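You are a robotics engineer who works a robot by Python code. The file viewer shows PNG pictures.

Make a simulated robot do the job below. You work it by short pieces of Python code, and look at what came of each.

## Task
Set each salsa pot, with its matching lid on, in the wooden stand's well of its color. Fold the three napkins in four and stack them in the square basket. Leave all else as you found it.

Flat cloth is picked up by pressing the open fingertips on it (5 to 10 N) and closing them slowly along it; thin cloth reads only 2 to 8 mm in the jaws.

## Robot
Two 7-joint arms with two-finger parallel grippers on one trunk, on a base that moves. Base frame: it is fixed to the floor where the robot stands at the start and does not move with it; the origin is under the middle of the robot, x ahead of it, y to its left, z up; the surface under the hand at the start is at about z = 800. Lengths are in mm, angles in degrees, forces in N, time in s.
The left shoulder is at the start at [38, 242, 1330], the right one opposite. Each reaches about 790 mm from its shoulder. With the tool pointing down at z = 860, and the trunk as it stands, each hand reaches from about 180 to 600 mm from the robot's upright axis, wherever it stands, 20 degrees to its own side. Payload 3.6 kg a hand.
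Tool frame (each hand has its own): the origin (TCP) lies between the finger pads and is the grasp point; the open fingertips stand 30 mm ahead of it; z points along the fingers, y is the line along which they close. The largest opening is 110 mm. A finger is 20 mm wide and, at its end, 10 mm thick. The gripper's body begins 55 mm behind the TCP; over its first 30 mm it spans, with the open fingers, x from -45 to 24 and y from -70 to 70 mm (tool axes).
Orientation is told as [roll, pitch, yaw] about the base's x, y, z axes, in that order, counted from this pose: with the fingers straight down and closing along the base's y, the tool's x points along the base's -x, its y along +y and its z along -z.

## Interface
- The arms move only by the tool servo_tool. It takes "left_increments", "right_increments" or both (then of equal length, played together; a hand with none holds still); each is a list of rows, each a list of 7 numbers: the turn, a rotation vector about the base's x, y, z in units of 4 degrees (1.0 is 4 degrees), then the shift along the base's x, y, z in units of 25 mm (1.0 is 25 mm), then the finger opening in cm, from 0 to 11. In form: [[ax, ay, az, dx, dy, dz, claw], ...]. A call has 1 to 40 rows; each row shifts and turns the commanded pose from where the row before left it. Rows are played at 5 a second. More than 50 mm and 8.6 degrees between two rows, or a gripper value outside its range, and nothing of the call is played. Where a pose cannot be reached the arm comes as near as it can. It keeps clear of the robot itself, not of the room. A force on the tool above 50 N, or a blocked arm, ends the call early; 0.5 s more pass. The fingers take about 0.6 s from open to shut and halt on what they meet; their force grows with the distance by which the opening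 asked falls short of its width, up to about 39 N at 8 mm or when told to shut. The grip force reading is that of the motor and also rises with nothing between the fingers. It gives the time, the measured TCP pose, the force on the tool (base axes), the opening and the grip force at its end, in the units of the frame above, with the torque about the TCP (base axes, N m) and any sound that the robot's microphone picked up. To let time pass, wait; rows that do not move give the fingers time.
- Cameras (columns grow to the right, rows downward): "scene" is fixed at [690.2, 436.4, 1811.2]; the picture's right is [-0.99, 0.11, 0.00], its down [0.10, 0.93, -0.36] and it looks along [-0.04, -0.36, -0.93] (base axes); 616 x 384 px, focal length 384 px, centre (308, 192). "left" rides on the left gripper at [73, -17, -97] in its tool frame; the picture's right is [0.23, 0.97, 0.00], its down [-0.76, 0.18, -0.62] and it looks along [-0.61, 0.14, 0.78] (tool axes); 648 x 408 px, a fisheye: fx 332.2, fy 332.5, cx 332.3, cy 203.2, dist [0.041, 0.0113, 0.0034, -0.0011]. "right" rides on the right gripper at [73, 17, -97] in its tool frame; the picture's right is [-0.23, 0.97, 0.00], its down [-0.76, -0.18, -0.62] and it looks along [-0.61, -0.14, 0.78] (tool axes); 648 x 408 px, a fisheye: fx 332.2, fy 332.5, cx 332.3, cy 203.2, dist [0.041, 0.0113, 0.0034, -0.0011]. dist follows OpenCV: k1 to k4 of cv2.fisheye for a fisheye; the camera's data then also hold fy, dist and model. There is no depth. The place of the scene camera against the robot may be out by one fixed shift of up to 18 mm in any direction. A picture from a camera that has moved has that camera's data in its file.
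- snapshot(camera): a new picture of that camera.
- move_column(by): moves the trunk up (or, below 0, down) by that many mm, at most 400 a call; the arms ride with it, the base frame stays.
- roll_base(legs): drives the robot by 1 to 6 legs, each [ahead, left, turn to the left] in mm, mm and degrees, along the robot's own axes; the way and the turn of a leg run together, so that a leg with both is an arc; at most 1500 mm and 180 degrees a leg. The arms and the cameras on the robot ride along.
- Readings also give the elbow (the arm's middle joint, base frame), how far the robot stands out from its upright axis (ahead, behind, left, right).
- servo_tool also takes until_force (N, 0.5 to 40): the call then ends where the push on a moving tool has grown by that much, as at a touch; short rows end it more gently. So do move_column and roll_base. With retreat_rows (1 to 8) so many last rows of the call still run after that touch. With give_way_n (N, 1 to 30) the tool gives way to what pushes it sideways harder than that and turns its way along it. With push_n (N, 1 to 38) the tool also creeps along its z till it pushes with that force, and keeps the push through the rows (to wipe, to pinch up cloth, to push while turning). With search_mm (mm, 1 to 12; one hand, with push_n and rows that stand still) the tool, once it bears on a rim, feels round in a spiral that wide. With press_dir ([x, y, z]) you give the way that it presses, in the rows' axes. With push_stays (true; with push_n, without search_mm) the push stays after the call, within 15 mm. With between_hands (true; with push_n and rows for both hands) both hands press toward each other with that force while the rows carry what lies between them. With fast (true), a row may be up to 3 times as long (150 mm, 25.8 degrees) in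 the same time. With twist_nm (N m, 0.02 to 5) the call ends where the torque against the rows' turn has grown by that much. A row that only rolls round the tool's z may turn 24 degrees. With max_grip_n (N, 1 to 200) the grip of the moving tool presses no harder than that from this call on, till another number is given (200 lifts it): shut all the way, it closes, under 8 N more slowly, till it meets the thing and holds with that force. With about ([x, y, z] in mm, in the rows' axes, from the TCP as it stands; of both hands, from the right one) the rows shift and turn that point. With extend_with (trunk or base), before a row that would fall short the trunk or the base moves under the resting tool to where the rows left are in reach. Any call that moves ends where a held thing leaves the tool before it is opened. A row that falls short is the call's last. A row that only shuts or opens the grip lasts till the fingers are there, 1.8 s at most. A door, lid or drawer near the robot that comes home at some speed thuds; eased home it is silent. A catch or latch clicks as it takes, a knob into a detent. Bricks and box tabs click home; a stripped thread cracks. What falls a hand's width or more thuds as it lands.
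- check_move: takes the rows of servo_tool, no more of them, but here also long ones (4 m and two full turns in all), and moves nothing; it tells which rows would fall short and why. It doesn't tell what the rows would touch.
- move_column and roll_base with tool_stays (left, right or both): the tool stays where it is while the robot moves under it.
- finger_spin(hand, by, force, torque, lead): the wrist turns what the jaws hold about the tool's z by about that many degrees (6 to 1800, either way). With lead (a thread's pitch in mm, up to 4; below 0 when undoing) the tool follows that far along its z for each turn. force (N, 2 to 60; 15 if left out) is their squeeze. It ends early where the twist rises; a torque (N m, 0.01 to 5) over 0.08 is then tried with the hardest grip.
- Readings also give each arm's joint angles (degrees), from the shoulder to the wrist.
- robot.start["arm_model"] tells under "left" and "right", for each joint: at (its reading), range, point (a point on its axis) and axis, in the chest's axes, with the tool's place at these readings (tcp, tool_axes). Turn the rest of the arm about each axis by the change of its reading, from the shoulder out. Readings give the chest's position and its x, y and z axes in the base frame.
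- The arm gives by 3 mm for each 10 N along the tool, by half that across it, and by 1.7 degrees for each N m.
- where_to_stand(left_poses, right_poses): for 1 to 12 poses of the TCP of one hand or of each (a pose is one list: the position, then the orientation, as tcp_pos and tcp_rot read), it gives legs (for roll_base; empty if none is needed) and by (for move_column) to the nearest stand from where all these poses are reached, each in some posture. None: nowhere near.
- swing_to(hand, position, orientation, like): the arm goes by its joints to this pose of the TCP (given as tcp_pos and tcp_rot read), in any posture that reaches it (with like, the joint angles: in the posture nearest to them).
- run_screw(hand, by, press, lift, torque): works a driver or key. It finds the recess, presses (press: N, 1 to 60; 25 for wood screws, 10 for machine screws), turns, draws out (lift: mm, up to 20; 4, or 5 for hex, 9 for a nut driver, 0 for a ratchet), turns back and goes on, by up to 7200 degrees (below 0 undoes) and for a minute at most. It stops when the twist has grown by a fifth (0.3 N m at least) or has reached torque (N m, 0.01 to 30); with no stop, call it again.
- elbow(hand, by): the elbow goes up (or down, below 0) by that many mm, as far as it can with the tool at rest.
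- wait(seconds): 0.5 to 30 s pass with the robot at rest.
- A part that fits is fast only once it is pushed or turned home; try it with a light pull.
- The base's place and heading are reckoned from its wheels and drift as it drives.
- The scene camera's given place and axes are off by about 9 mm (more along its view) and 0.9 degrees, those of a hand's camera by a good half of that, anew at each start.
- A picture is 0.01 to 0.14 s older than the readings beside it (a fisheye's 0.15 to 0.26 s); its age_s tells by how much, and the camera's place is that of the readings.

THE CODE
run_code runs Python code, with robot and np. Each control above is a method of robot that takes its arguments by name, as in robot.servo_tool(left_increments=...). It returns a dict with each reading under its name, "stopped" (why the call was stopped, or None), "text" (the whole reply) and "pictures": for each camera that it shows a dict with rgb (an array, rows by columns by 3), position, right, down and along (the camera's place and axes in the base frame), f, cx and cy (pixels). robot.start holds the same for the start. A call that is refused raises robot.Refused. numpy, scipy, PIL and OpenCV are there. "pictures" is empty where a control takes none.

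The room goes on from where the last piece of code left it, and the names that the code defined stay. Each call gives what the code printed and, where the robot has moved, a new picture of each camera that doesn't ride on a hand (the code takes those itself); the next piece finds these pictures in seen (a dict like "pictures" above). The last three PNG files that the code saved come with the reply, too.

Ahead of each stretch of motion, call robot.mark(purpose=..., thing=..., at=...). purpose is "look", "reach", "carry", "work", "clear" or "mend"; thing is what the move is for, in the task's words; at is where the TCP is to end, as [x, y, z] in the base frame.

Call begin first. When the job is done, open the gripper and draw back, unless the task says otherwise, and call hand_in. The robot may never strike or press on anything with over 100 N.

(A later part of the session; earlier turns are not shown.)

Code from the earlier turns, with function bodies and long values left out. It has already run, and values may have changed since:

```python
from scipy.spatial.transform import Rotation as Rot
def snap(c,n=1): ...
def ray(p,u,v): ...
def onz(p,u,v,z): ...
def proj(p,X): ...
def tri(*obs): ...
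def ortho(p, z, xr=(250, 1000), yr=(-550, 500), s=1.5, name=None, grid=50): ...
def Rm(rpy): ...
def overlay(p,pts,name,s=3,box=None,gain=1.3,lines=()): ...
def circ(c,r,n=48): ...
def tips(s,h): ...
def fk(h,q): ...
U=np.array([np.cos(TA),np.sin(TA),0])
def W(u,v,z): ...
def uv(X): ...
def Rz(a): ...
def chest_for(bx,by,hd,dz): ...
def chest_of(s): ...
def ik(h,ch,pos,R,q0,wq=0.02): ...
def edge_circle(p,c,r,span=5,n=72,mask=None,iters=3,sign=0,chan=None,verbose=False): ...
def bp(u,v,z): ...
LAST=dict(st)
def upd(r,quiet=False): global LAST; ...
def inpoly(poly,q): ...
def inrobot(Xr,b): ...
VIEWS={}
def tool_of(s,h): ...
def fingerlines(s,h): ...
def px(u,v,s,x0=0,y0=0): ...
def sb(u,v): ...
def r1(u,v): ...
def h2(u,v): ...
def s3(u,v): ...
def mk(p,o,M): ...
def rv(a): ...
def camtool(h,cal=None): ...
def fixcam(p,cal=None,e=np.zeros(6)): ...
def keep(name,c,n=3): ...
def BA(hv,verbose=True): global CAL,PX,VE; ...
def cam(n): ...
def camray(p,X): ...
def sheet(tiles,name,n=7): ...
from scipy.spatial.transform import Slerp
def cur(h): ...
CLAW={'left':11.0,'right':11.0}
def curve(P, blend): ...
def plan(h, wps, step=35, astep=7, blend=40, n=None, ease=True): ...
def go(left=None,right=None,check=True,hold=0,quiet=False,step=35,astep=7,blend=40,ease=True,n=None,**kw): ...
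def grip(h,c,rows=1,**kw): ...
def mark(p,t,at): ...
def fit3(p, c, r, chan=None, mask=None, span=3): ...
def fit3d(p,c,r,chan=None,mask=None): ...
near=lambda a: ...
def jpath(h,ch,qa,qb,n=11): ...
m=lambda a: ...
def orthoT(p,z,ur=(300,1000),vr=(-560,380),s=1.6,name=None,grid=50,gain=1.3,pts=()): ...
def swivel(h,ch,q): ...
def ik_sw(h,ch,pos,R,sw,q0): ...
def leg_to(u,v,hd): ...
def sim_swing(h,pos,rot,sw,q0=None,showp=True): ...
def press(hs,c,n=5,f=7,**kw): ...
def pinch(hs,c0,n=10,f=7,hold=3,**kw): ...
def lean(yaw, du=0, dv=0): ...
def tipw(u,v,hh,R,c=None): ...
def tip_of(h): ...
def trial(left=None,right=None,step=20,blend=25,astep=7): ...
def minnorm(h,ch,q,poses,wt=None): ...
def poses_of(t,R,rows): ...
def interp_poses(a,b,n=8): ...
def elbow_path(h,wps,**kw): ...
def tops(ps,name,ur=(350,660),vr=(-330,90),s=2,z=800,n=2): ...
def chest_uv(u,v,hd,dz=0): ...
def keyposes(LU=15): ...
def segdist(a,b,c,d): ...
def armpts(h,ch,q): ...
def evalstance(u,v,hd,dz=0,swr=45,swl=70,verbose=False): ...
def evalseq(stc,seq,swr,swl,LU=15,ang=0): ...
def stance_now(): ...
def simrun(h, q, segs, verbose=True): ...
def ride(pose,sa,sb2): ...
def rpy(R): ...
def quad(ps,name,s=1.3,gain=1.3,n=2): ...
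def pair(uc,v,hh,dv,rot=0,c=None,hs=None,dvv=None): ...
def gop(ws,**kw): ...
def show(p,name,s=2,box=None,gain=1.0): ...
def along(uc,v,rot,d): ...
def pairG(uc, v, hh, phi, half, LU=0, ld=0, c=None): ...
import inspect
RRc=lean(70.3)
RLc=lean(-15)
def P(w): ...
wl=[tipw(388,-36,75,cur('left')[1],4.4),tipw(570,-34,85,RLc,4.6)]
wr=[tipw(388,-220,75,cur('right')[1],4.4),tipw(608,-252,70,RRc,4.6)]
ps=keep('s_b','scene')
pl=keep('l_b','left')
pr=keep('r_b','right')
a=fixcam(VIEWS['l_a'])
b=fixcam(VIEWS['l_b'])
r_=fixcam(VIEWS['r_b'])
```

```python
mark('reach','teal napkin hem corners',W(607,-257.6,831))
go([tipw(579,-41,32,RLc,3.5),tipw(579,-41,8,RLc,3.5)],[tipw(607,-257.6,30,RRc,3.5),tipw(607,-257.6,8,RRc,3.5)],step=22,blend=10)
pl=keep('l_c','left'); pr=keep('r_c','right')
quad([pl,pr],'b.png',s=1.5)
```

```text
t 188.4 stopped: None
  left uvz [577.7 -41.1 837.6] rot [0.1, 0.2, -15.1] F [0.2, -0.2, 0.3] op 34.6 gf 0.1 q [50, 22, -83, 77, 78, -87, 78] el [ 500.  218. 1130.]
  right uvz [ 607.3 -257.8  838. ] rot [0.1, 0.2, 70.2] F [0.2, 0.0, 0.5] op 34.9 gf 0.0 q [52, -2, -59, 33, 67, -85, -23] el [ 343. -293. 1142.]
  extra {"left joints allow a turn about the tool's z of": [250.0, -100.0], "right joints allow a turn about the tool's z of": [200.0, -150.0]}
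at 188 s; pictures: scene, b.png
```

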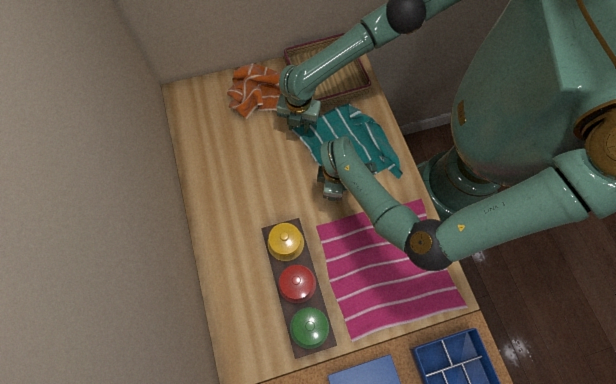

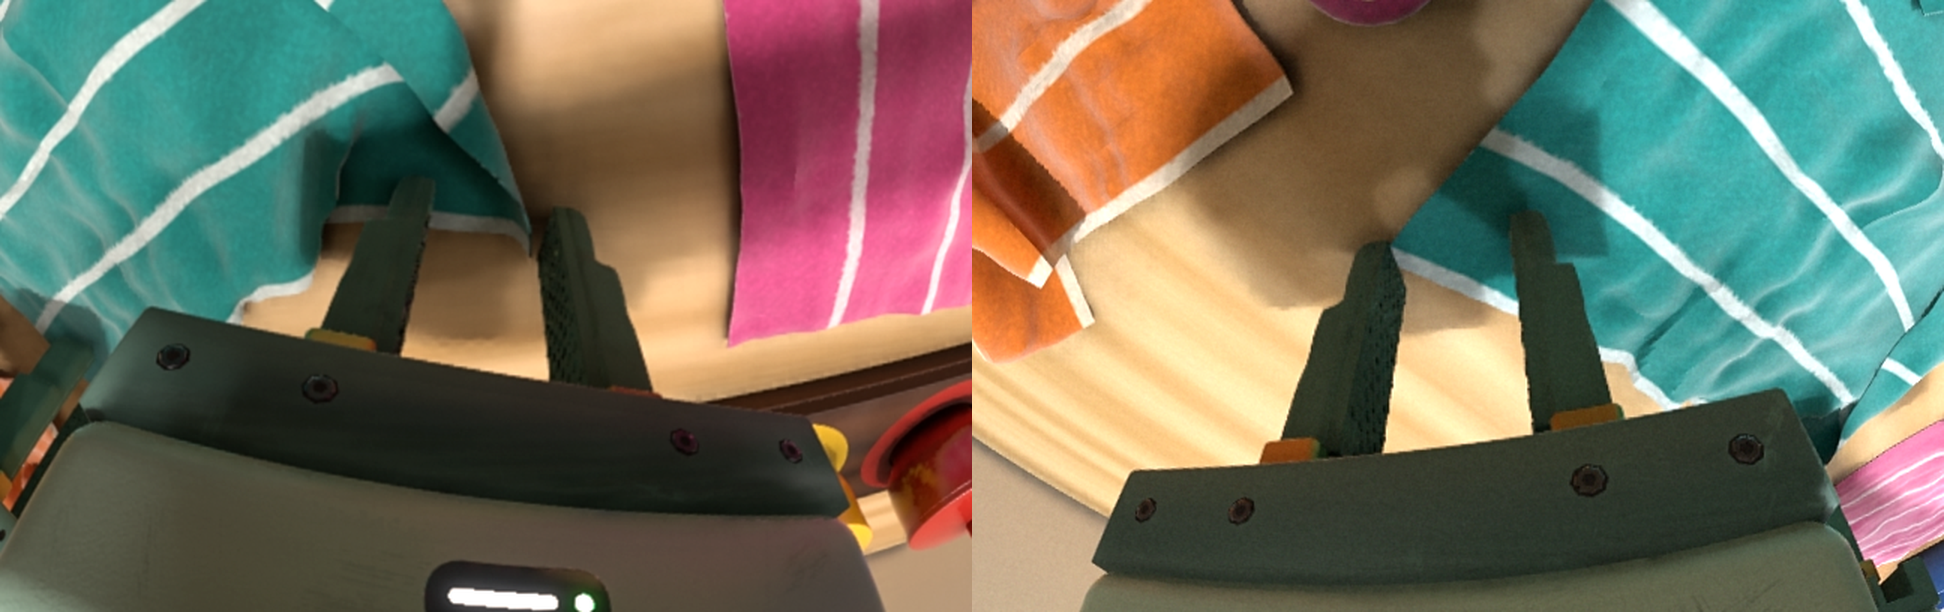

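```python
mark('work','teal napkin hem corners',W(607,-257.6,830))
press(['left','right'],3.5,n=5)
pinch(['left','right'],3.5,n=8)
pl=keep('l_d','left'); pr=keep('r_d','right')
quad([pl,pr],'b.png',s=1.5,gain=1.6)
```

```text
t 189.7 stopped: None
  left uvz [578.5 -40.6 832.1] rot [-0.1, -0.1, -15.1] F [1.2, 1.3, 7.7] op 34.2 gf 0.2 q [49, 21, -83, 75, 77, -86, 77] el [ 498.  216. 1128.]
  right uvz [ 607.2 -257.3  830.4] rot [0.1, 0.1, 70.3] F [-1.3, -2.0, 12.0] op 34.9 gf 0.1 q [53, -5, -59, 26, 66, -81, -27] el [ 349. -281. 1147.]
  extra {'left_mean force': [0.38, 0.55, 3.21], 'right_mean force': [0.26, -0.53, 2.98], "left joints allow a turn about the tool's z of": [250.0, -100.0], "right joints allow a turn about the tool's z of": [200.0, -140.0]}
[('left', [-0.11, 0.06, 0.01]), ('right', [0.0, 0.17, 0.04])]
t 197.1 stopped: None
  left uvz [577.8 -41.4 832.3] rot [-0.2, -0.3, -15.2] F [-0.4, 0.2, 9.0] op 1.6 gf 38.8 q [49, 21, -82, 76, 77, -86, 77] el [ 498.  216. 1127.]
  right uvz [ 607.1 -257.   830.5] rot [-0.1, 0.0, 70.1] F [0.3, 0.1, 5.5] op 1.9 gf 7.4 q [53, -4, -58, 28, 66, -82, -26] el [ 346. -284. 1144.]
  extra {'left_mean force': [-0.29, -0.22, 7.02], 'right_mean force': [0.1, 0.04, 6.94], "left joints allow a turn about the tool's z of": [250.0, -100.0], "right joints allow a turn about the tool's z of": [200.0, -140.0]}
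at 197 s; pictures: scene, b.png
```

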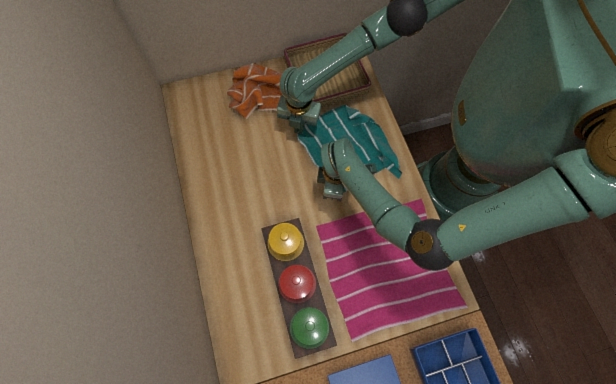

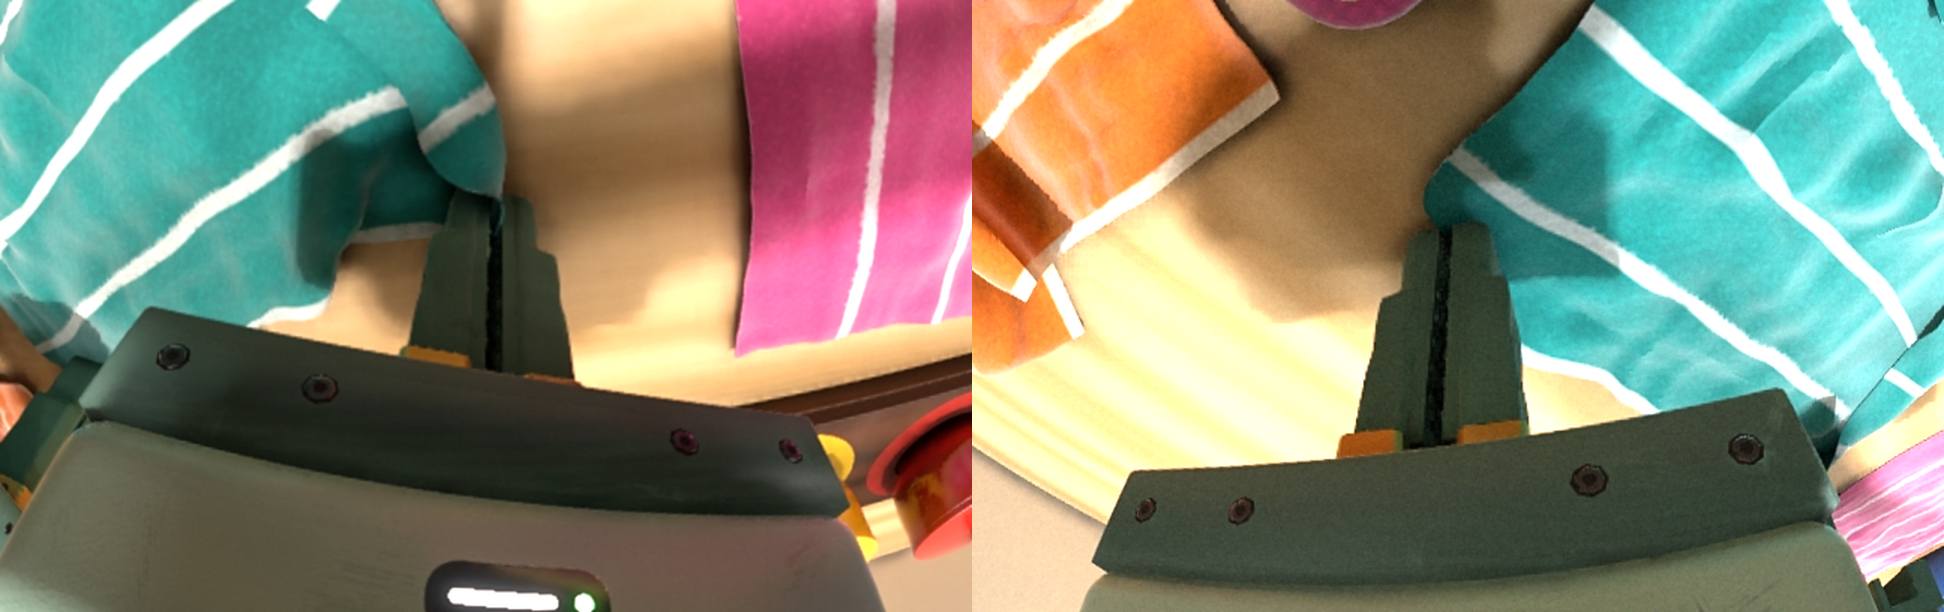

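```python
print(LAST['text'][:1500])
mark('work','teal napkin: lift hem corners',W(590,-255,1130))
go([tipw(580,-36,40,lean(-25),0),tipw(585,-22,110,lean(-45,0,5),0)],[tipw(605,-255,40,lean(72),0),tipw(597,-256,110,lean(78,0,-5),0)],step=22,blend=15)
ps=keep('s_e','scene'); pl=keep('l_e','left'); pr=keep('r_e','right')
quad([pl,pr],'b.png',s=1.5,gain=1.4); show(ps,'a.png',5,(250,60,450,240),1.4)
```

```text
clock: 197.1
left_tcp_pos: [575.9, 62.6, 832.3]
left_tcp_rot: [-0.2, -0.3, -15.2]
left_contact_force: [-0.4, 0.2, 9.0]
left_mean force: [-0.29, -0.22, 7.02]
left_wrist_torque: [-0.02, 0.13, 0.0]
left_opening: 1.6
left_grip_force: 38.8
left_joint angles: [49.1, 21.2, -82.5, 75.9, 76.6, -85.5, 77.0]
left_elbow: [451.1, 301.9, 1127.0]
right_tcp_pos: [643.3, -144.3, 830.5]
right_tcp_rot: [-0.1, 0.0, 70.1]
right_contact_force: [0.3, 0.1, 5.5]
right_mean force: [0.1, 0.04, 6.94]
right_wrist_torque: [0.04, 0.05, 0.01]
right_opening: 1.9
right_grip_force: 7.4
right_joint angles: [52.6, -3.9, -58.5, 28.3, 65.6, -81.5, -26.1]
right_elbow: [391.7, -217.8, 1144.0]
left joints allow a turn about the tool's z of: [250.0, -100.0]
right joints allow a turn about the tool's z of: [200.0, -140.0]
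trunk travel left (down, up): [-446.0, 317.0]
robot x, y, heading: [144.5, 19.1, -9.2]
stands out: [580.0, 300.0, 400.0, 300.0]
chest position: [160.4, 17.8, 1333.3]
chest axes: [[0.986, -0.1597, -0.0479], [0.1599, 0.9871, 0.0], [0.0473, -0.0077, 0.9989]]
t 198.9 stopped: None
  left uvz [585.3 -18.7 937.1] rot [-2.4, -3.9, -44.7] F [0.4, 0.1, 0.1] op 1.6 gf 38.7 q [57, 34, -80, 98, 88, -94, 56] el [ 524.  276. 1175.]
  right uvz [ 596.9 -259.5  937.7] rot [2.2, -4.3, 78.2] F [0.4, 0.0, 0.1] op 1.6 gf 6.3 q [51, 10, -52, 64, 82, -111, -12] el [ 320. -354. 1137.]
  extra {"left joints allow a turn about the tool's z of": [220.0, -110.0], "right joints allow a turn about the tool's z of": [200.0, -160.0]}
at 199 s; pictures: scene, b.png, a.png
```

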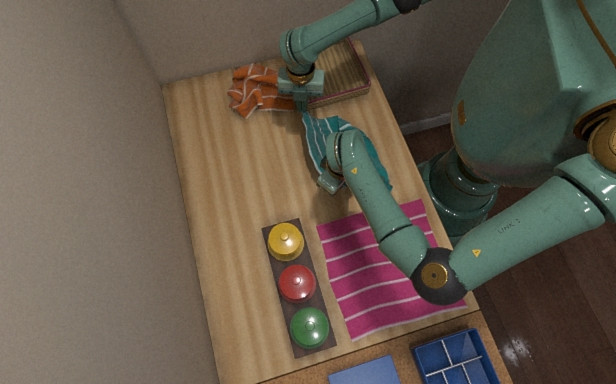

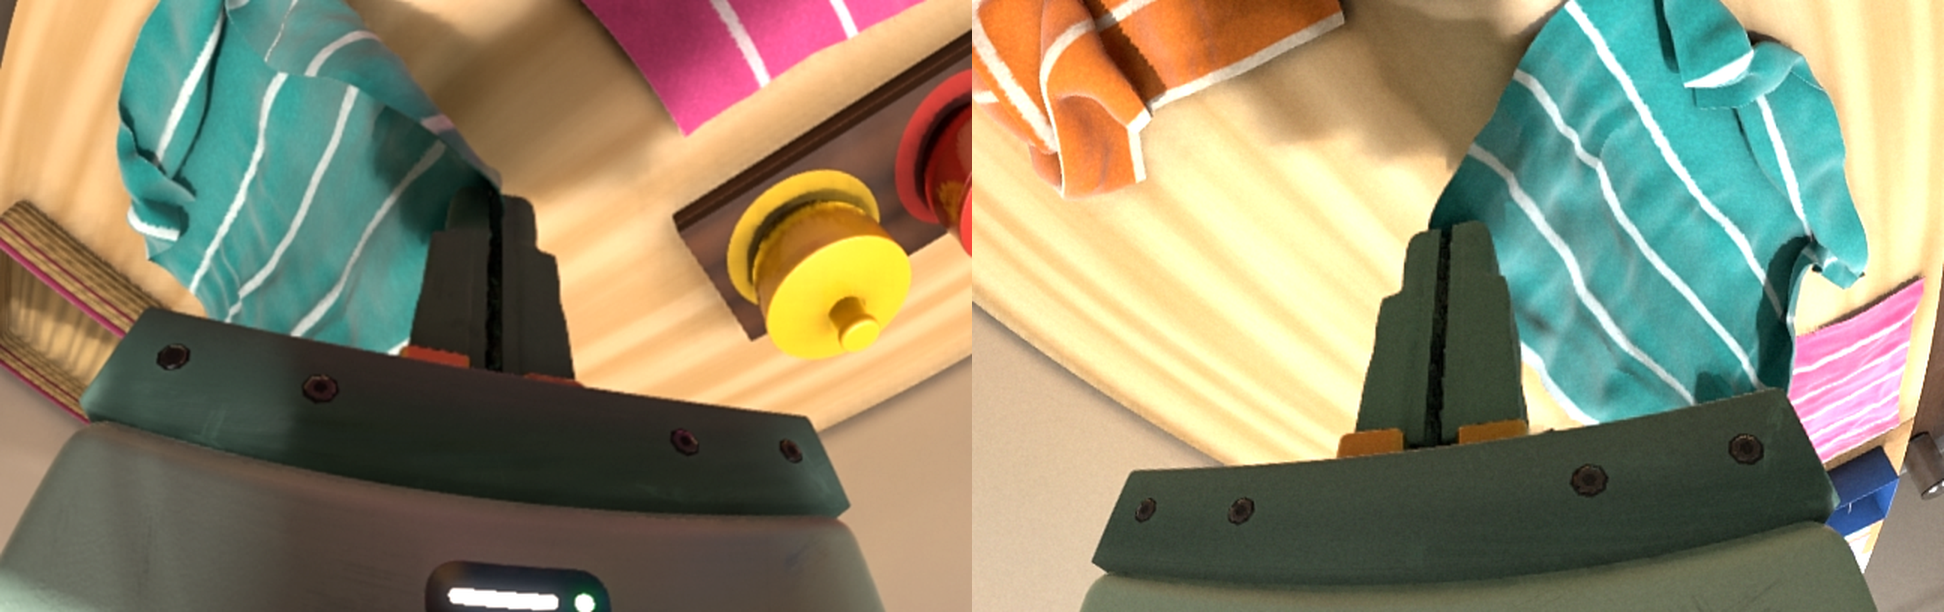

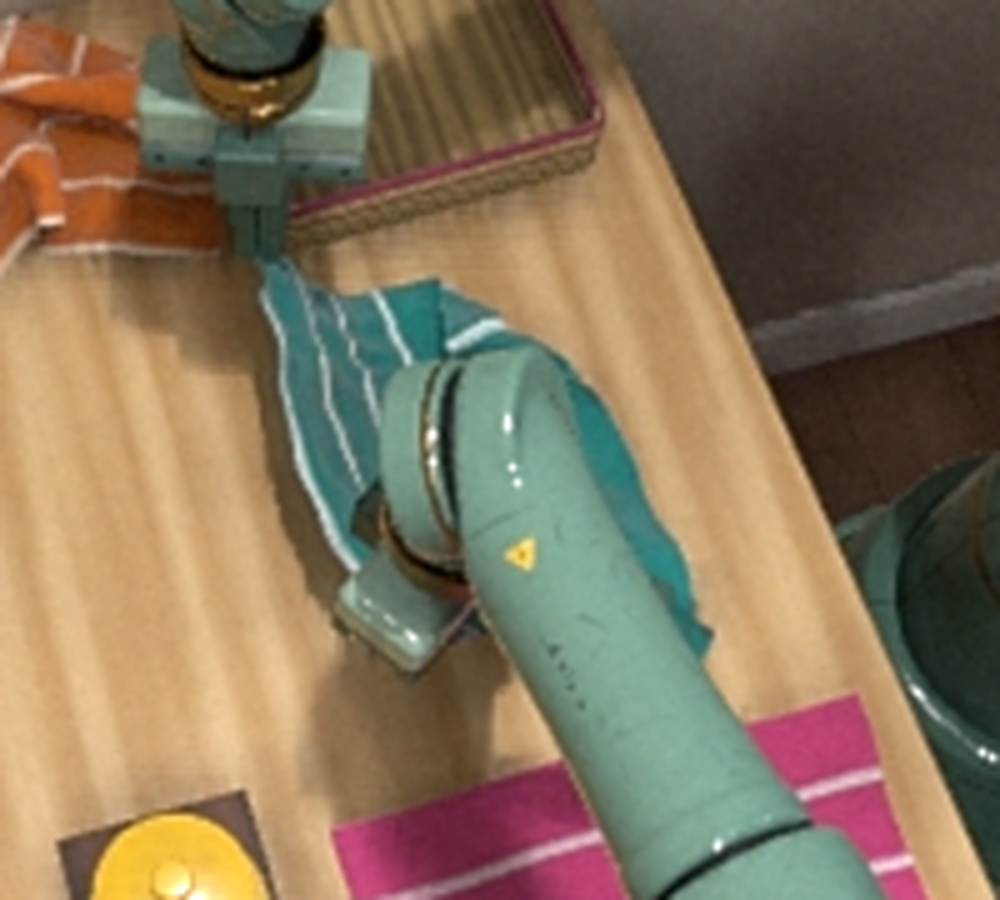

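```python
print([ (k,VIEWS[k]['state']['right_grip_force'],VIEWS[k]['state']['right_opening']) for k in list(VIEWS)[-24::3]])
wl=[tipw(600,-3,220,lean(-55,-10,12),0),tipw(615,0,325,lean(-62,-20,15),0)]
wr=[tipw(603,-260,220,lean(82,-10,-12),0),tipw(612,-262,325,lean(84,-20,-15),0)]
print(elbow_path('right',wr),elbow_path('left',wl))
go(wl,wr,step=28,max_grip_n=200)
ps=keep('s_f','scene'); pl=keep('l_f','left'); pr=keep('r_f','right')
quad([pl,pr],'b.png',s=1.5,gain=1.3); show(ps,'a.png',5,(250,40,450,240),1.4); print(tip_of('left'),tip_of('right'))
```

```text
[('S48', 0.0, 35.8), ('R50', 38.8, 1.9), ('L51', 38.5, 1.9), ('L52', 39.6, 1.9), ('l_a', 39.6, 1.9), ('l_b', 0.1, 47.0), ('r_c', 0.0, 34.9), ('s_e', 6.3, 1.6)]
(array([ 309., -427., 1185.]), array([  59.,   22.,  -42.,   96.,  100., -120.,   -1.]), array([ 309., -427., 1185.]), array([  59.,   22.,  -42.,   96.,  100., -120.,   -1.])) (array([ 526.,  285., 1182.]), array([ 58.,  36., -80., 102.,  88., -95.,  56.]), array([ 540.,  341., 1274.]), array([  76.,   49.,  -72.,  127.,   96., -106.,   55.]))
t 201.2 stopped: None
  left uvz [ 604.6    6.8 1151.9] rot [14.8, -20.2, -64.8] F [0.9, -2.1, -0.1] op 1.6 gf 38.9 q [76, 49, -72, 127, 96, -105, 55] el [ 540.  341. 1276.]
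  right uvz [ 601.5 -269.7 1152.1] rot [-15.6, -20.1, 86.6] F [0.3, 1.8, 0.4] op 1.6 gf 6.1 q [60, 24, -44, 97, 101, -118, -1] el [ 307. -433. 1190.]
  extra {"left joints allow a turn about the tool's z of": [230.0, -110.0], "right joints allow a turn about the tool's z of": [180.0, -170.0]}
[ 614.5   -0.9 1124.7] [ 611.7 -262.  1125. ]
at 203 s; pictures: scene, b.png, a.png
```

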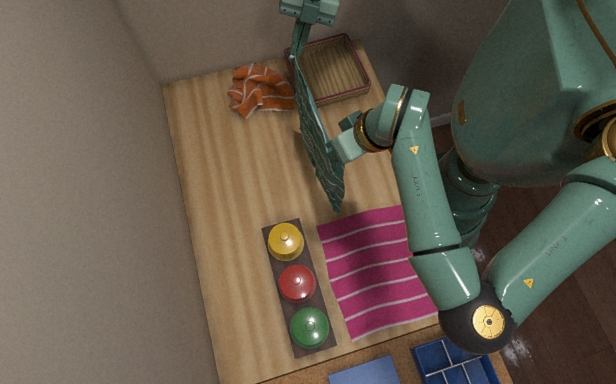

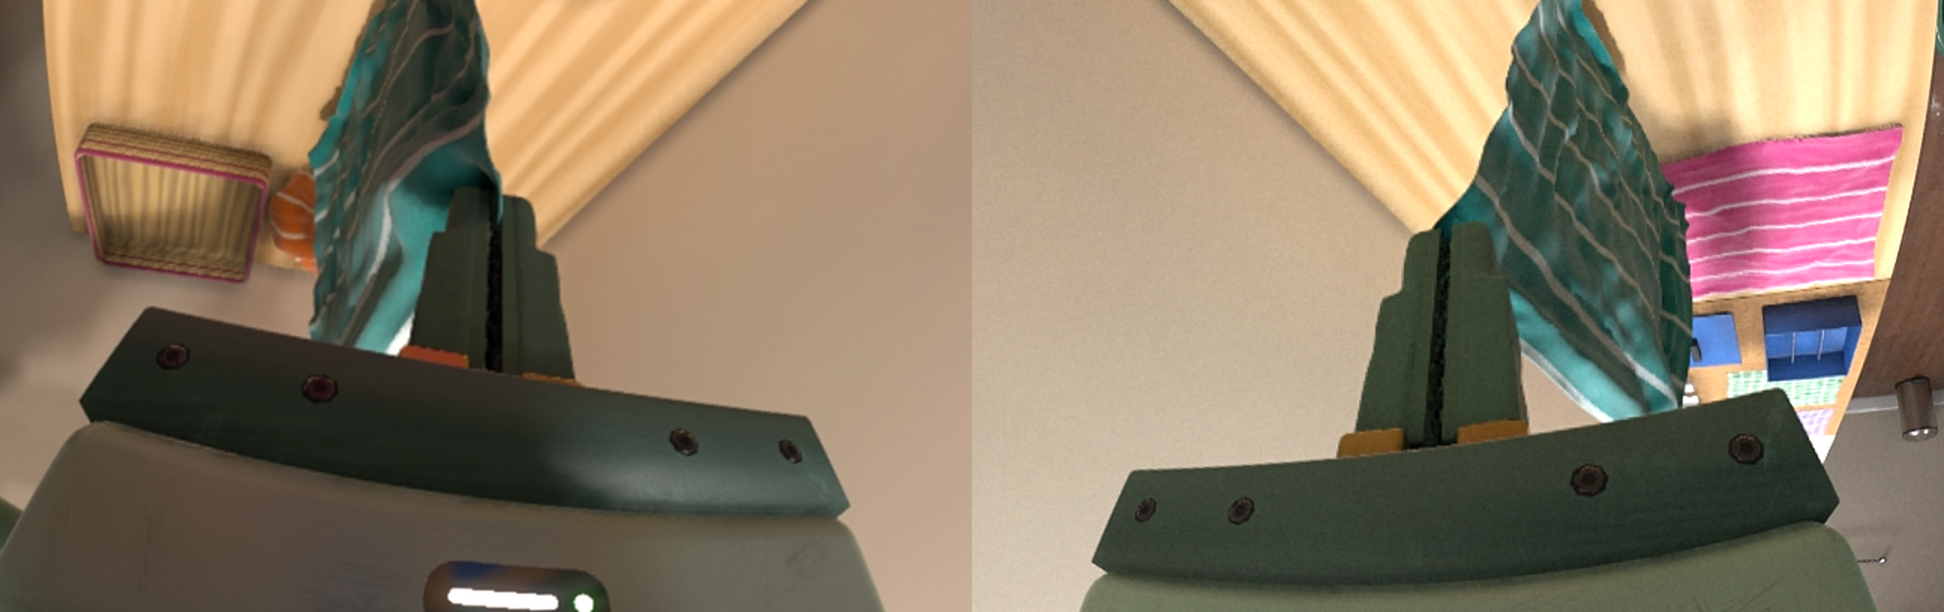

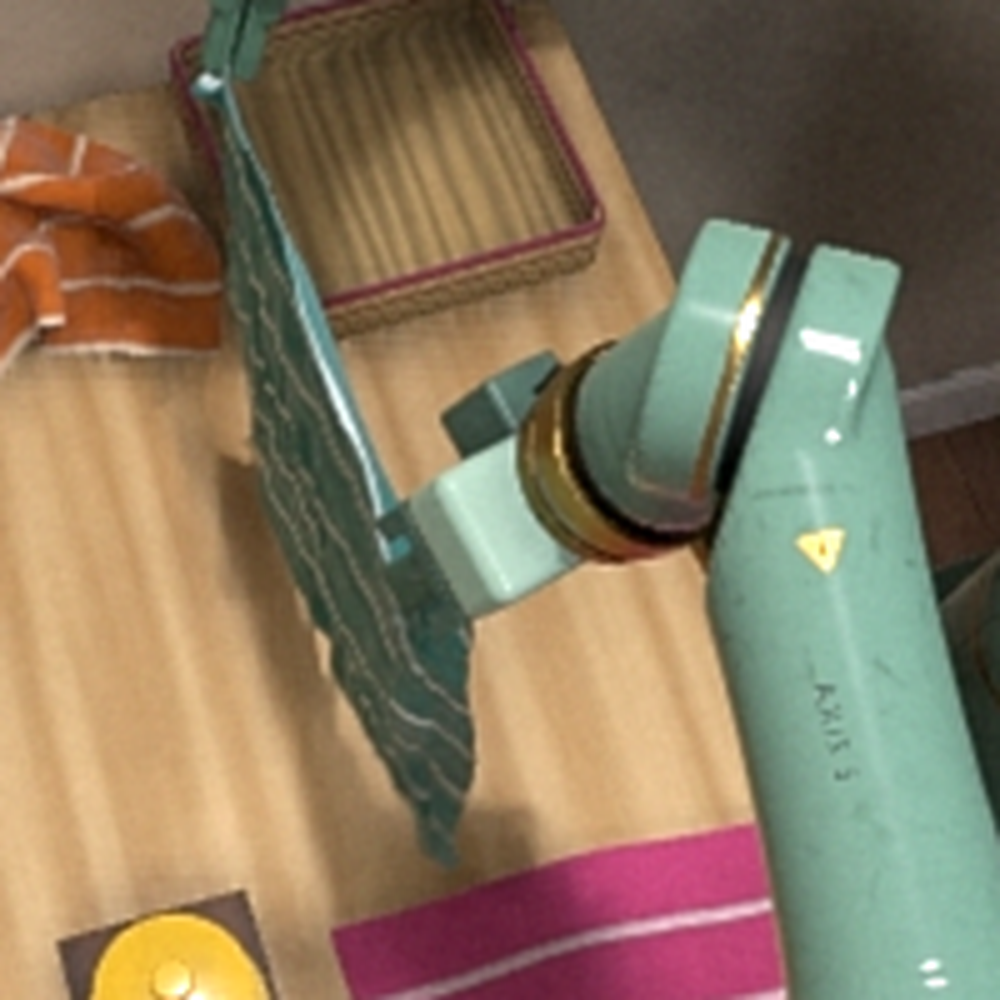

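```python
s_=fixcam(VIEWS['s_f']); l_=fixcam(VIEWS['l_f']); r_=fixcam(VIEWS['r_f'])
for nm,q in(('BL',(447,864)),('BR',(250,440))):
    print(nm,[uv(onz(s_,*px(*q,5,250,40),z)).round().tolist() for z in (800,820,840,860)])
show(VIEWS['l_f'],'a.png',5,(170,0,370,240),1.5); show(VIEWS['r_f'],'b.png',5,(300,0,510,280),1.4)
print(uv(l_['position']),uv(r_['position']))
```

```text
BL [[574.0, 28.0, 800.0], [578.0, 34.0, 820.0], [581.0, 40.0, 840.0], [585.0, 45.0, 860.0]]
BR [[607.0, -259.0, 800.0], [610.0, -247.0, 820.0], [613.0, -235.0, 840.0], [615.0, -224.0, 860.0]]
[ 541.2   93.6 1216.5] [ 531.2 -358.  1204.4]
at 203 s; pictures: a.png, b.png
```

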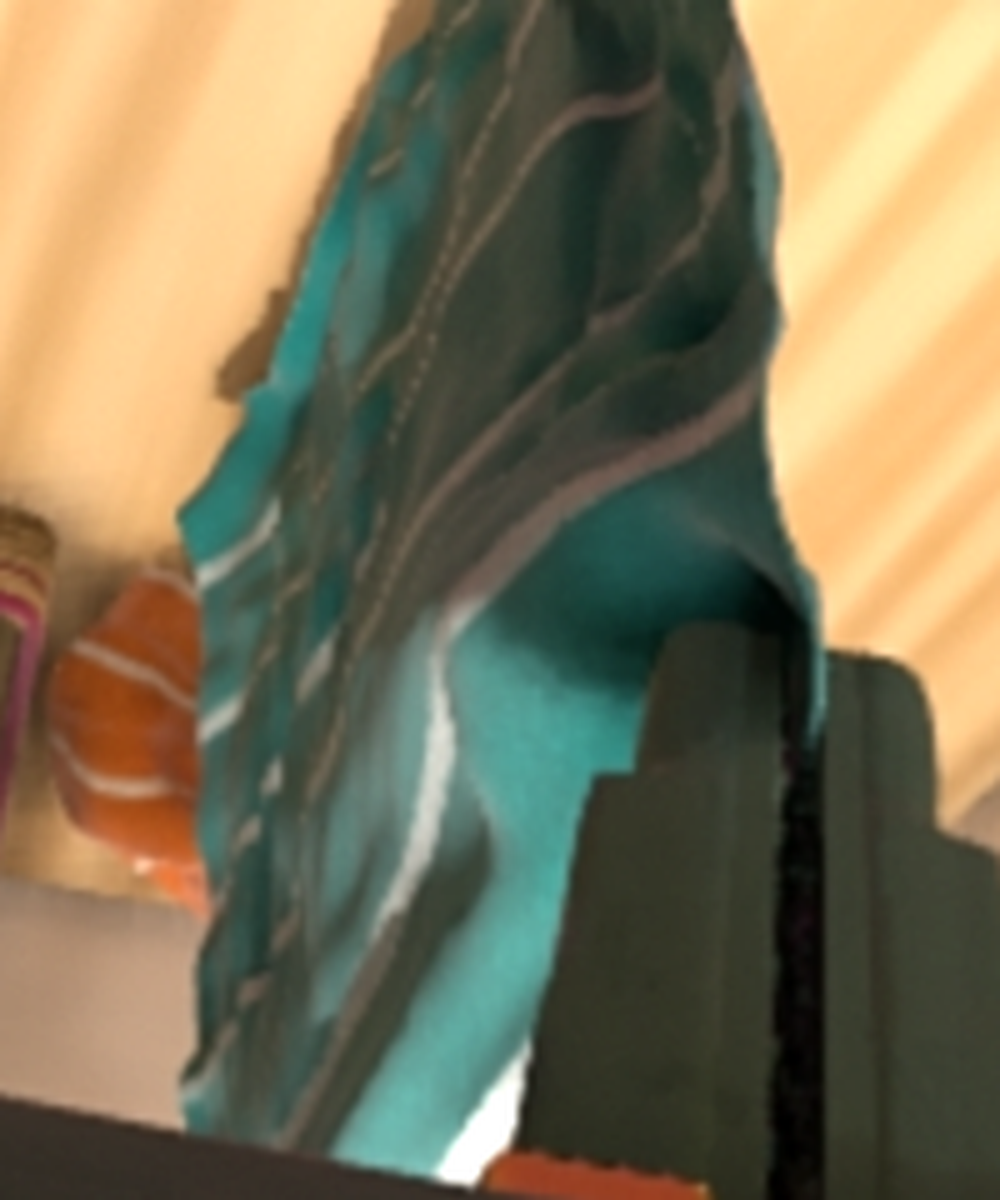

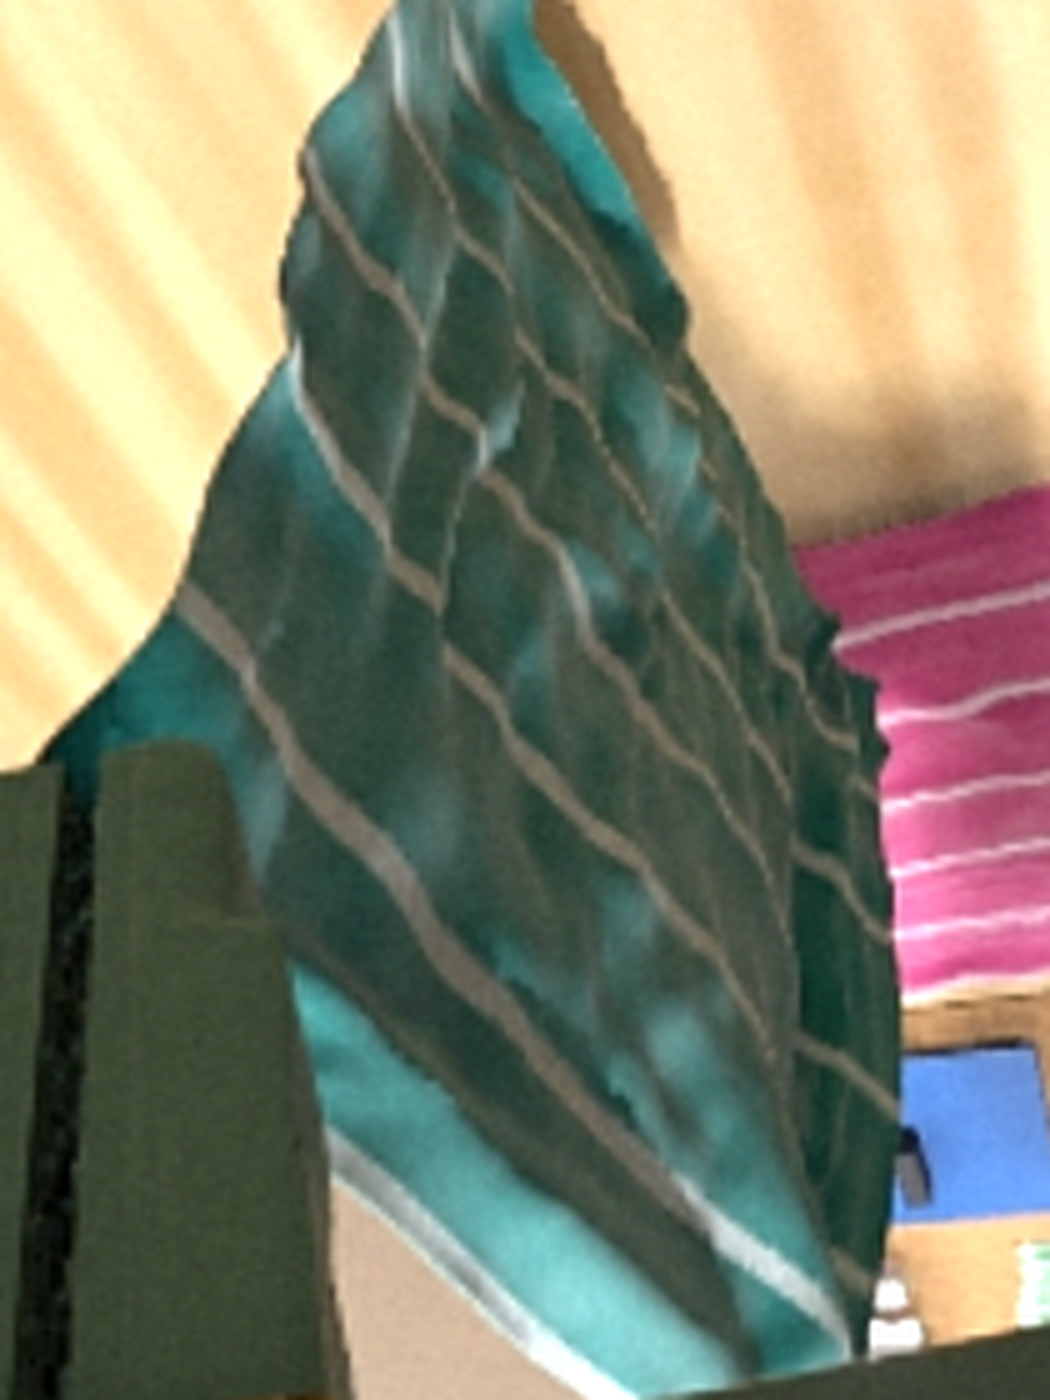

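```python
X,e=tri((s_,*px(447,864,5,250,40)),(r_,*px(835,625,5,300,0))); print('BL',uv(X),e)
for q in((180,515),(245,392)):
    X,e=tri((s_,*px(250,440,5,250,40)),(l_,*px(*q,5,170,0))); print('BR',uv(X),e)
def onu(p,x,y,u0):
    d=ray(p,x,y); o=p['position']; return uv(o+d*(u0-o@U)/(d@U))
# stripes in right camera, on plane u=608
for q in((330,1135),(420,910),(480,680),(560,545),(640,500),(650,350),(660,270),(620,190)): print(q,onu(r_,*px(*q,5,300,0),608))
```

```text
BL [589.8  38.9 843.9] [7.9, 7.9]
BR [ 610.2 -226.4  868.7] [9.0, 9.0]
BR [ 614.7 -238.   819.2] [9.4, 9.4]
(330, 1135) [ 608.  -222.1 1134.7]
(420, 910) [ 608.  -207.7 1098.5]
(480, 680) [ 608.  -196.6 1053.7]
(560, 545) [ 608.  -169.2 1001.5]
(640, 500) [ 608.  -126.1  947.4]
(650, 350) [ 608.  -116.8  886.7]
(660, 270) [ 608.  -105.9  840.6]
(620, 190) [ 608.  -135.6  845.8]
at 203 s; pictures: none, as the robot has not moved
```

```python
def cp(u,h,du,vl=-13,vr=-270,yl=-62,yr=84,out=15,c=0):
    return {'left':tipw(u,vl,h,lean(yl,du,out),c),'right':tipw(u,vr,h,lean(yr,du,-out),c)}
ws=[cp(595,298,-18),cp(550,262,-14),cp(412,140,-4,out=12)]
print(elbow_path('right',[w['right'] for w in ws]),elbow_path('left',[w['left'] for w in ws]))
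print(trial([w['left'] for w in ws],[w['right'] for w in ws]))
```

```text
(array([ 153., -467., 1116.]), array([  28.,   41.,  -48.,  120.,   91., -111.,   -1.]), array([ 153., -467., 1116.]), array([  28.,   41.,  -48.,  120.,   91., -111.,   -1.])) (array([ 500.,  303., 1153.]), array([  50.,   38.,  -91.,  135.,   70., -103.,   75.]), array([ 500.,  303., 1153.]), array([  50.,   38.,  -91.,  135.,   70., -103.,   75.]))
(15, 'every row is in reach')
at 203 s; pictures: scene
```

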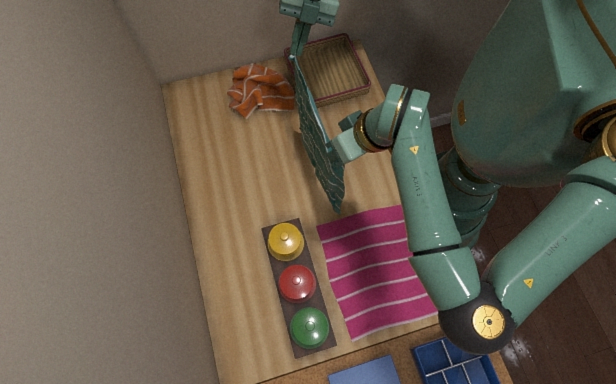

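```python
ws=[cp(595,298,-18),cp(550,262,-14,out=12),cp(415,140,0,out=4)]
print(elbow_path('right',[w['right'] for w in ws]))
mark('work','teal napkin: first fold',W(415,-270,970))
gop(ws,step=20,blend=25)
ps=keep('s_g','scene'); pl=keep('l_g','left'); pr=keep('r_g','right')
orthoT(fixcam(ps),800,ur=(300,750),vr=(-400,150),s=2,name='a.png')
quad([pl,pr],'b.png',s=1.5,gain=1.3); tops([pl,pr],'c.png',ur=(380,680),vr=(-330,70),s=2.2)
```

```text
(array([ 194., -464., 1128.]), array([  38.,   38.,  -56.,  117.,   95., -121.,   11.]), array([ 190., -464., 1125.]), array([  37.,   38.,  -57.,  117.,   94., -121.,   11.]))
t 206.5 stopped: None
  left uvz [415.3 -10.  970.5] rot [-1.3, -3.9, -61.6] F [1.1, -1.5, 0.1] op 1.6 gf 39.0 q [56, 33, -92, 129, 85, -107, 78] el [ 519.  274. 1167.]
  right uvz [ 414.7 -271.4  968.9] rot [1.0, -4.0, 84.0] F [0.1, 1.5, 0.3] op 1.6 gf 5.7 q [36, 38, -56, 118, 94, -121, 11] el [ 187. -462. 1123.]
  extra {"left joints allow a turn about the tool's z of": [250.0, -90.0], "right joints allow a turn about the tool's z of": [160.0, -180.0]}
at 207 s; pictures: scene, a.png, b.png, c.png
```

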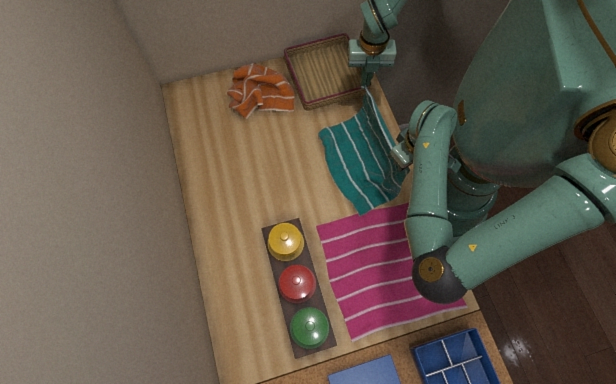

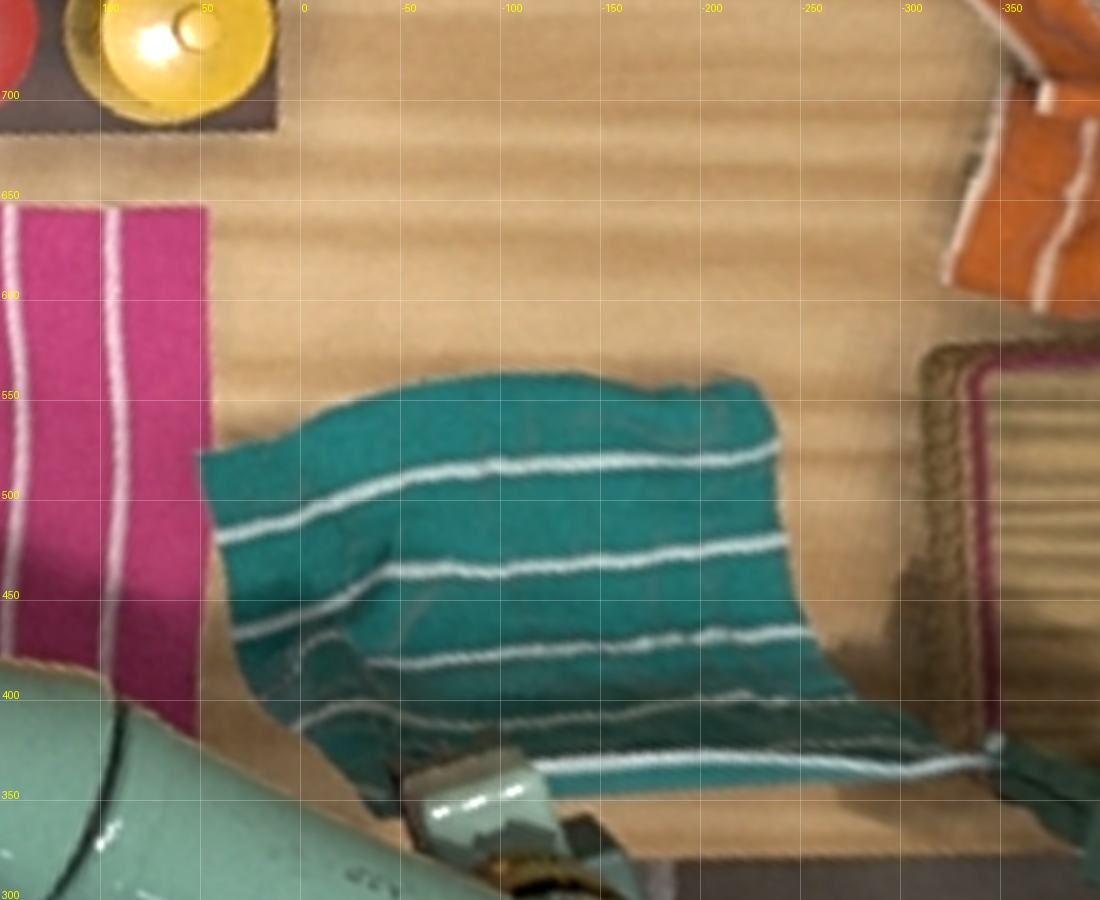

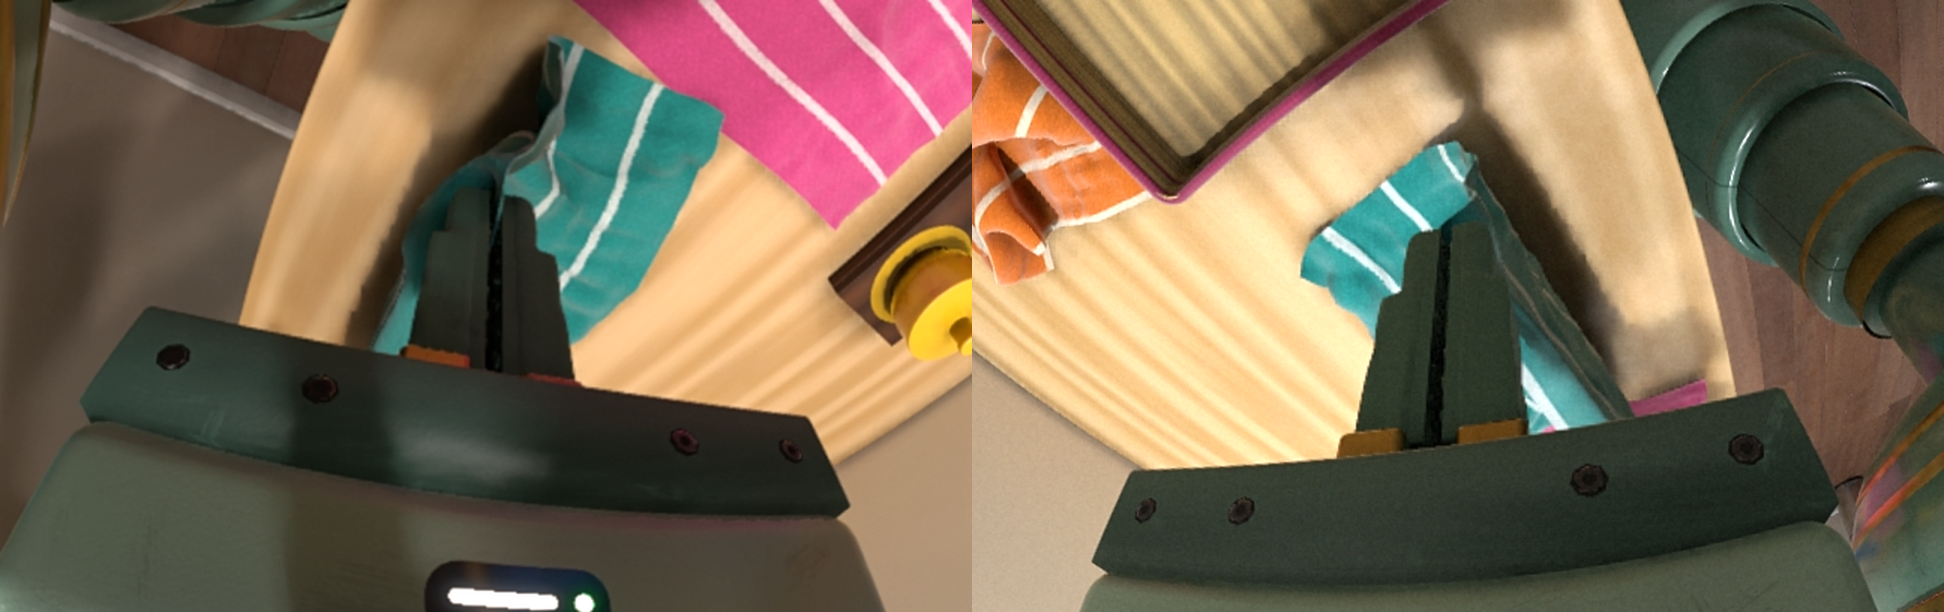

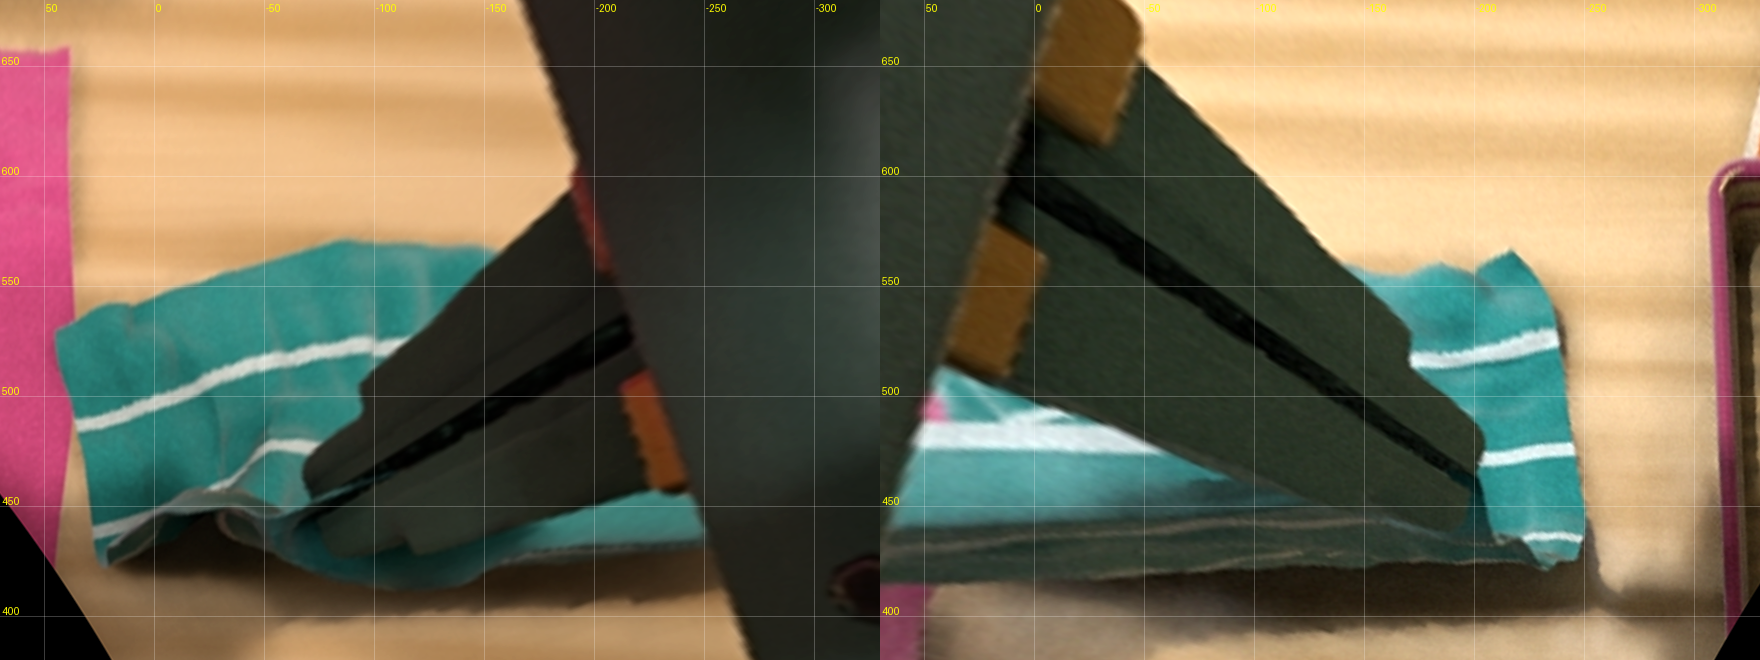

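```python
wl=[tipw(432,-3,114,lean(-45,0,8),0),tipw(472,9,64,lean(-25,2,14),0),tipw(503,14,24,lean(-10,4,18),0)]
wr=[tipw(470,-254,124,lean(80,2,-6),0),tipw(530,-238,72,lean(72,5,-10),0),tipw(568,-231,26,lean(65,8,-12),0)]
print(elbow_path('right',wr),elbow_path('left',wl))
# keep both hands in step: common rows from paired waypoints
def gosync(wl,wr,n,**kw):
    rows={}
    L=np.zeros(len(wl))
    for h,w in(('left',wl),('right',wr)):
        P=np.array([cur(h)[0]]+[a[0] for a in w]); L=np.maximum(L,np.linalg.norm(np.diff(P,axis=0),axis=1))
    s=np.r_[0,np.cumsum(L+1e-3)]; wgt=np.ones(n)
    if n>2: wgt[0]=.55; wgt[-1]=.35; wgt[-2]=.85
    sp=np.interp(np.r_[0,np.cumsum(wgt)]/wgt.sum()*s[-1],s,np.arange(len(s)))
    for h,w in(('left',wl),('right',wr)):
        t,R=cur(h); P=np.array([t]+[a[0] for a in w]); Rs=Rot.from_matrix([R]+[a[1] for a in w]); C=[CLAW[h]]
        for a in w: C.append(C[-1] if a[2] is None else a[2])
        pos=np.stack([np.interp(sp,np.arange(len(P)),P[:,k]) for k in range(3)],1); rot=Slerp(np.arange(len(P)),Rs)(np.clip(sp,0,len(P)-1)); cl=np.interp(sp,np.arange(len(P)),C)
        rows[h]=np.c_[(rot[1:]*rot[:-1].inv()).as_rotvec(degrees=True)/4,np.diff(pos,axis=0)/25,np.clip(cl[1:],0,11)]
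    args={h+'_increments':np.round(r,4).tolist() for h,r in rows.items()}
    c=robot.check_move(**args)['text']
    if 'every row is in reach' not in c or 'fall short' in c: raise Exception('check: '+c)
    r=robot.servo_tool(**args,**kw)
    for h in rows: CLAW[h]=float(rows[h][-1,6])
    return upd(r)
mark('work','teal napkin: first fold',W(568,-231,845))
gosync(wl,wr,12)
ps=keep('s_h','scene'); pl=keep('l_h','left'); pr=keep('r_h','right')
orthoT(fixcam(ps),800,ur=(300,750),vr=(-400,150),s=2,name='a.png')
quad([pl,pr],'b.png',s=1.5,gain=1.3); tops([pl,pr],'c.png',ur=(350,650),vr=(-330,70),s=2.2)
```

```text
(array([ 202., -451., 1119.]), array([  37.,   35.,  -56.,  113.,   94., -121.,   10.]), array([ 325., -315., 1127.]), array([  48.,    2.,  -51.,   43.,   80., -100.,  -15.])) (array([ 515.,  282., 1164.]), array([  55.,   35.,  -92.,  129.,   82., -105.,   79.]), array([ 464.,  346., 1137.]), array([ 38.,  44., -79., 104.,  70., -65.,  77.]))
t 209.8 stopped: None
  left uvz [504.6  23.4 852.1] rot [-18.3, -2.4, -9.9] F [0.6, -0.2, -0.1] op 1.6 gf 38.6 q [38, 44, -79, 104, 70, -65, 77] el [ 464.  347. 1137.]
  right uvz [ 572.3 -236.7  856.3] rot [13.7, -4.9, 64.6] F [0.0, -0.1, 0.4] op 1.6 gf 6.3 q [49, 3, -53, 43, 82, -99, -15] el [ 327. -317. 1129.]
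  extra {"left joints allow a turn about the tool's z of": [280.0, -100.0], "right joints allow a turn about the tool's z of": [190.0, -150.0]}
at 210 s; pictures: scene, a.png, b.png, c.png
```

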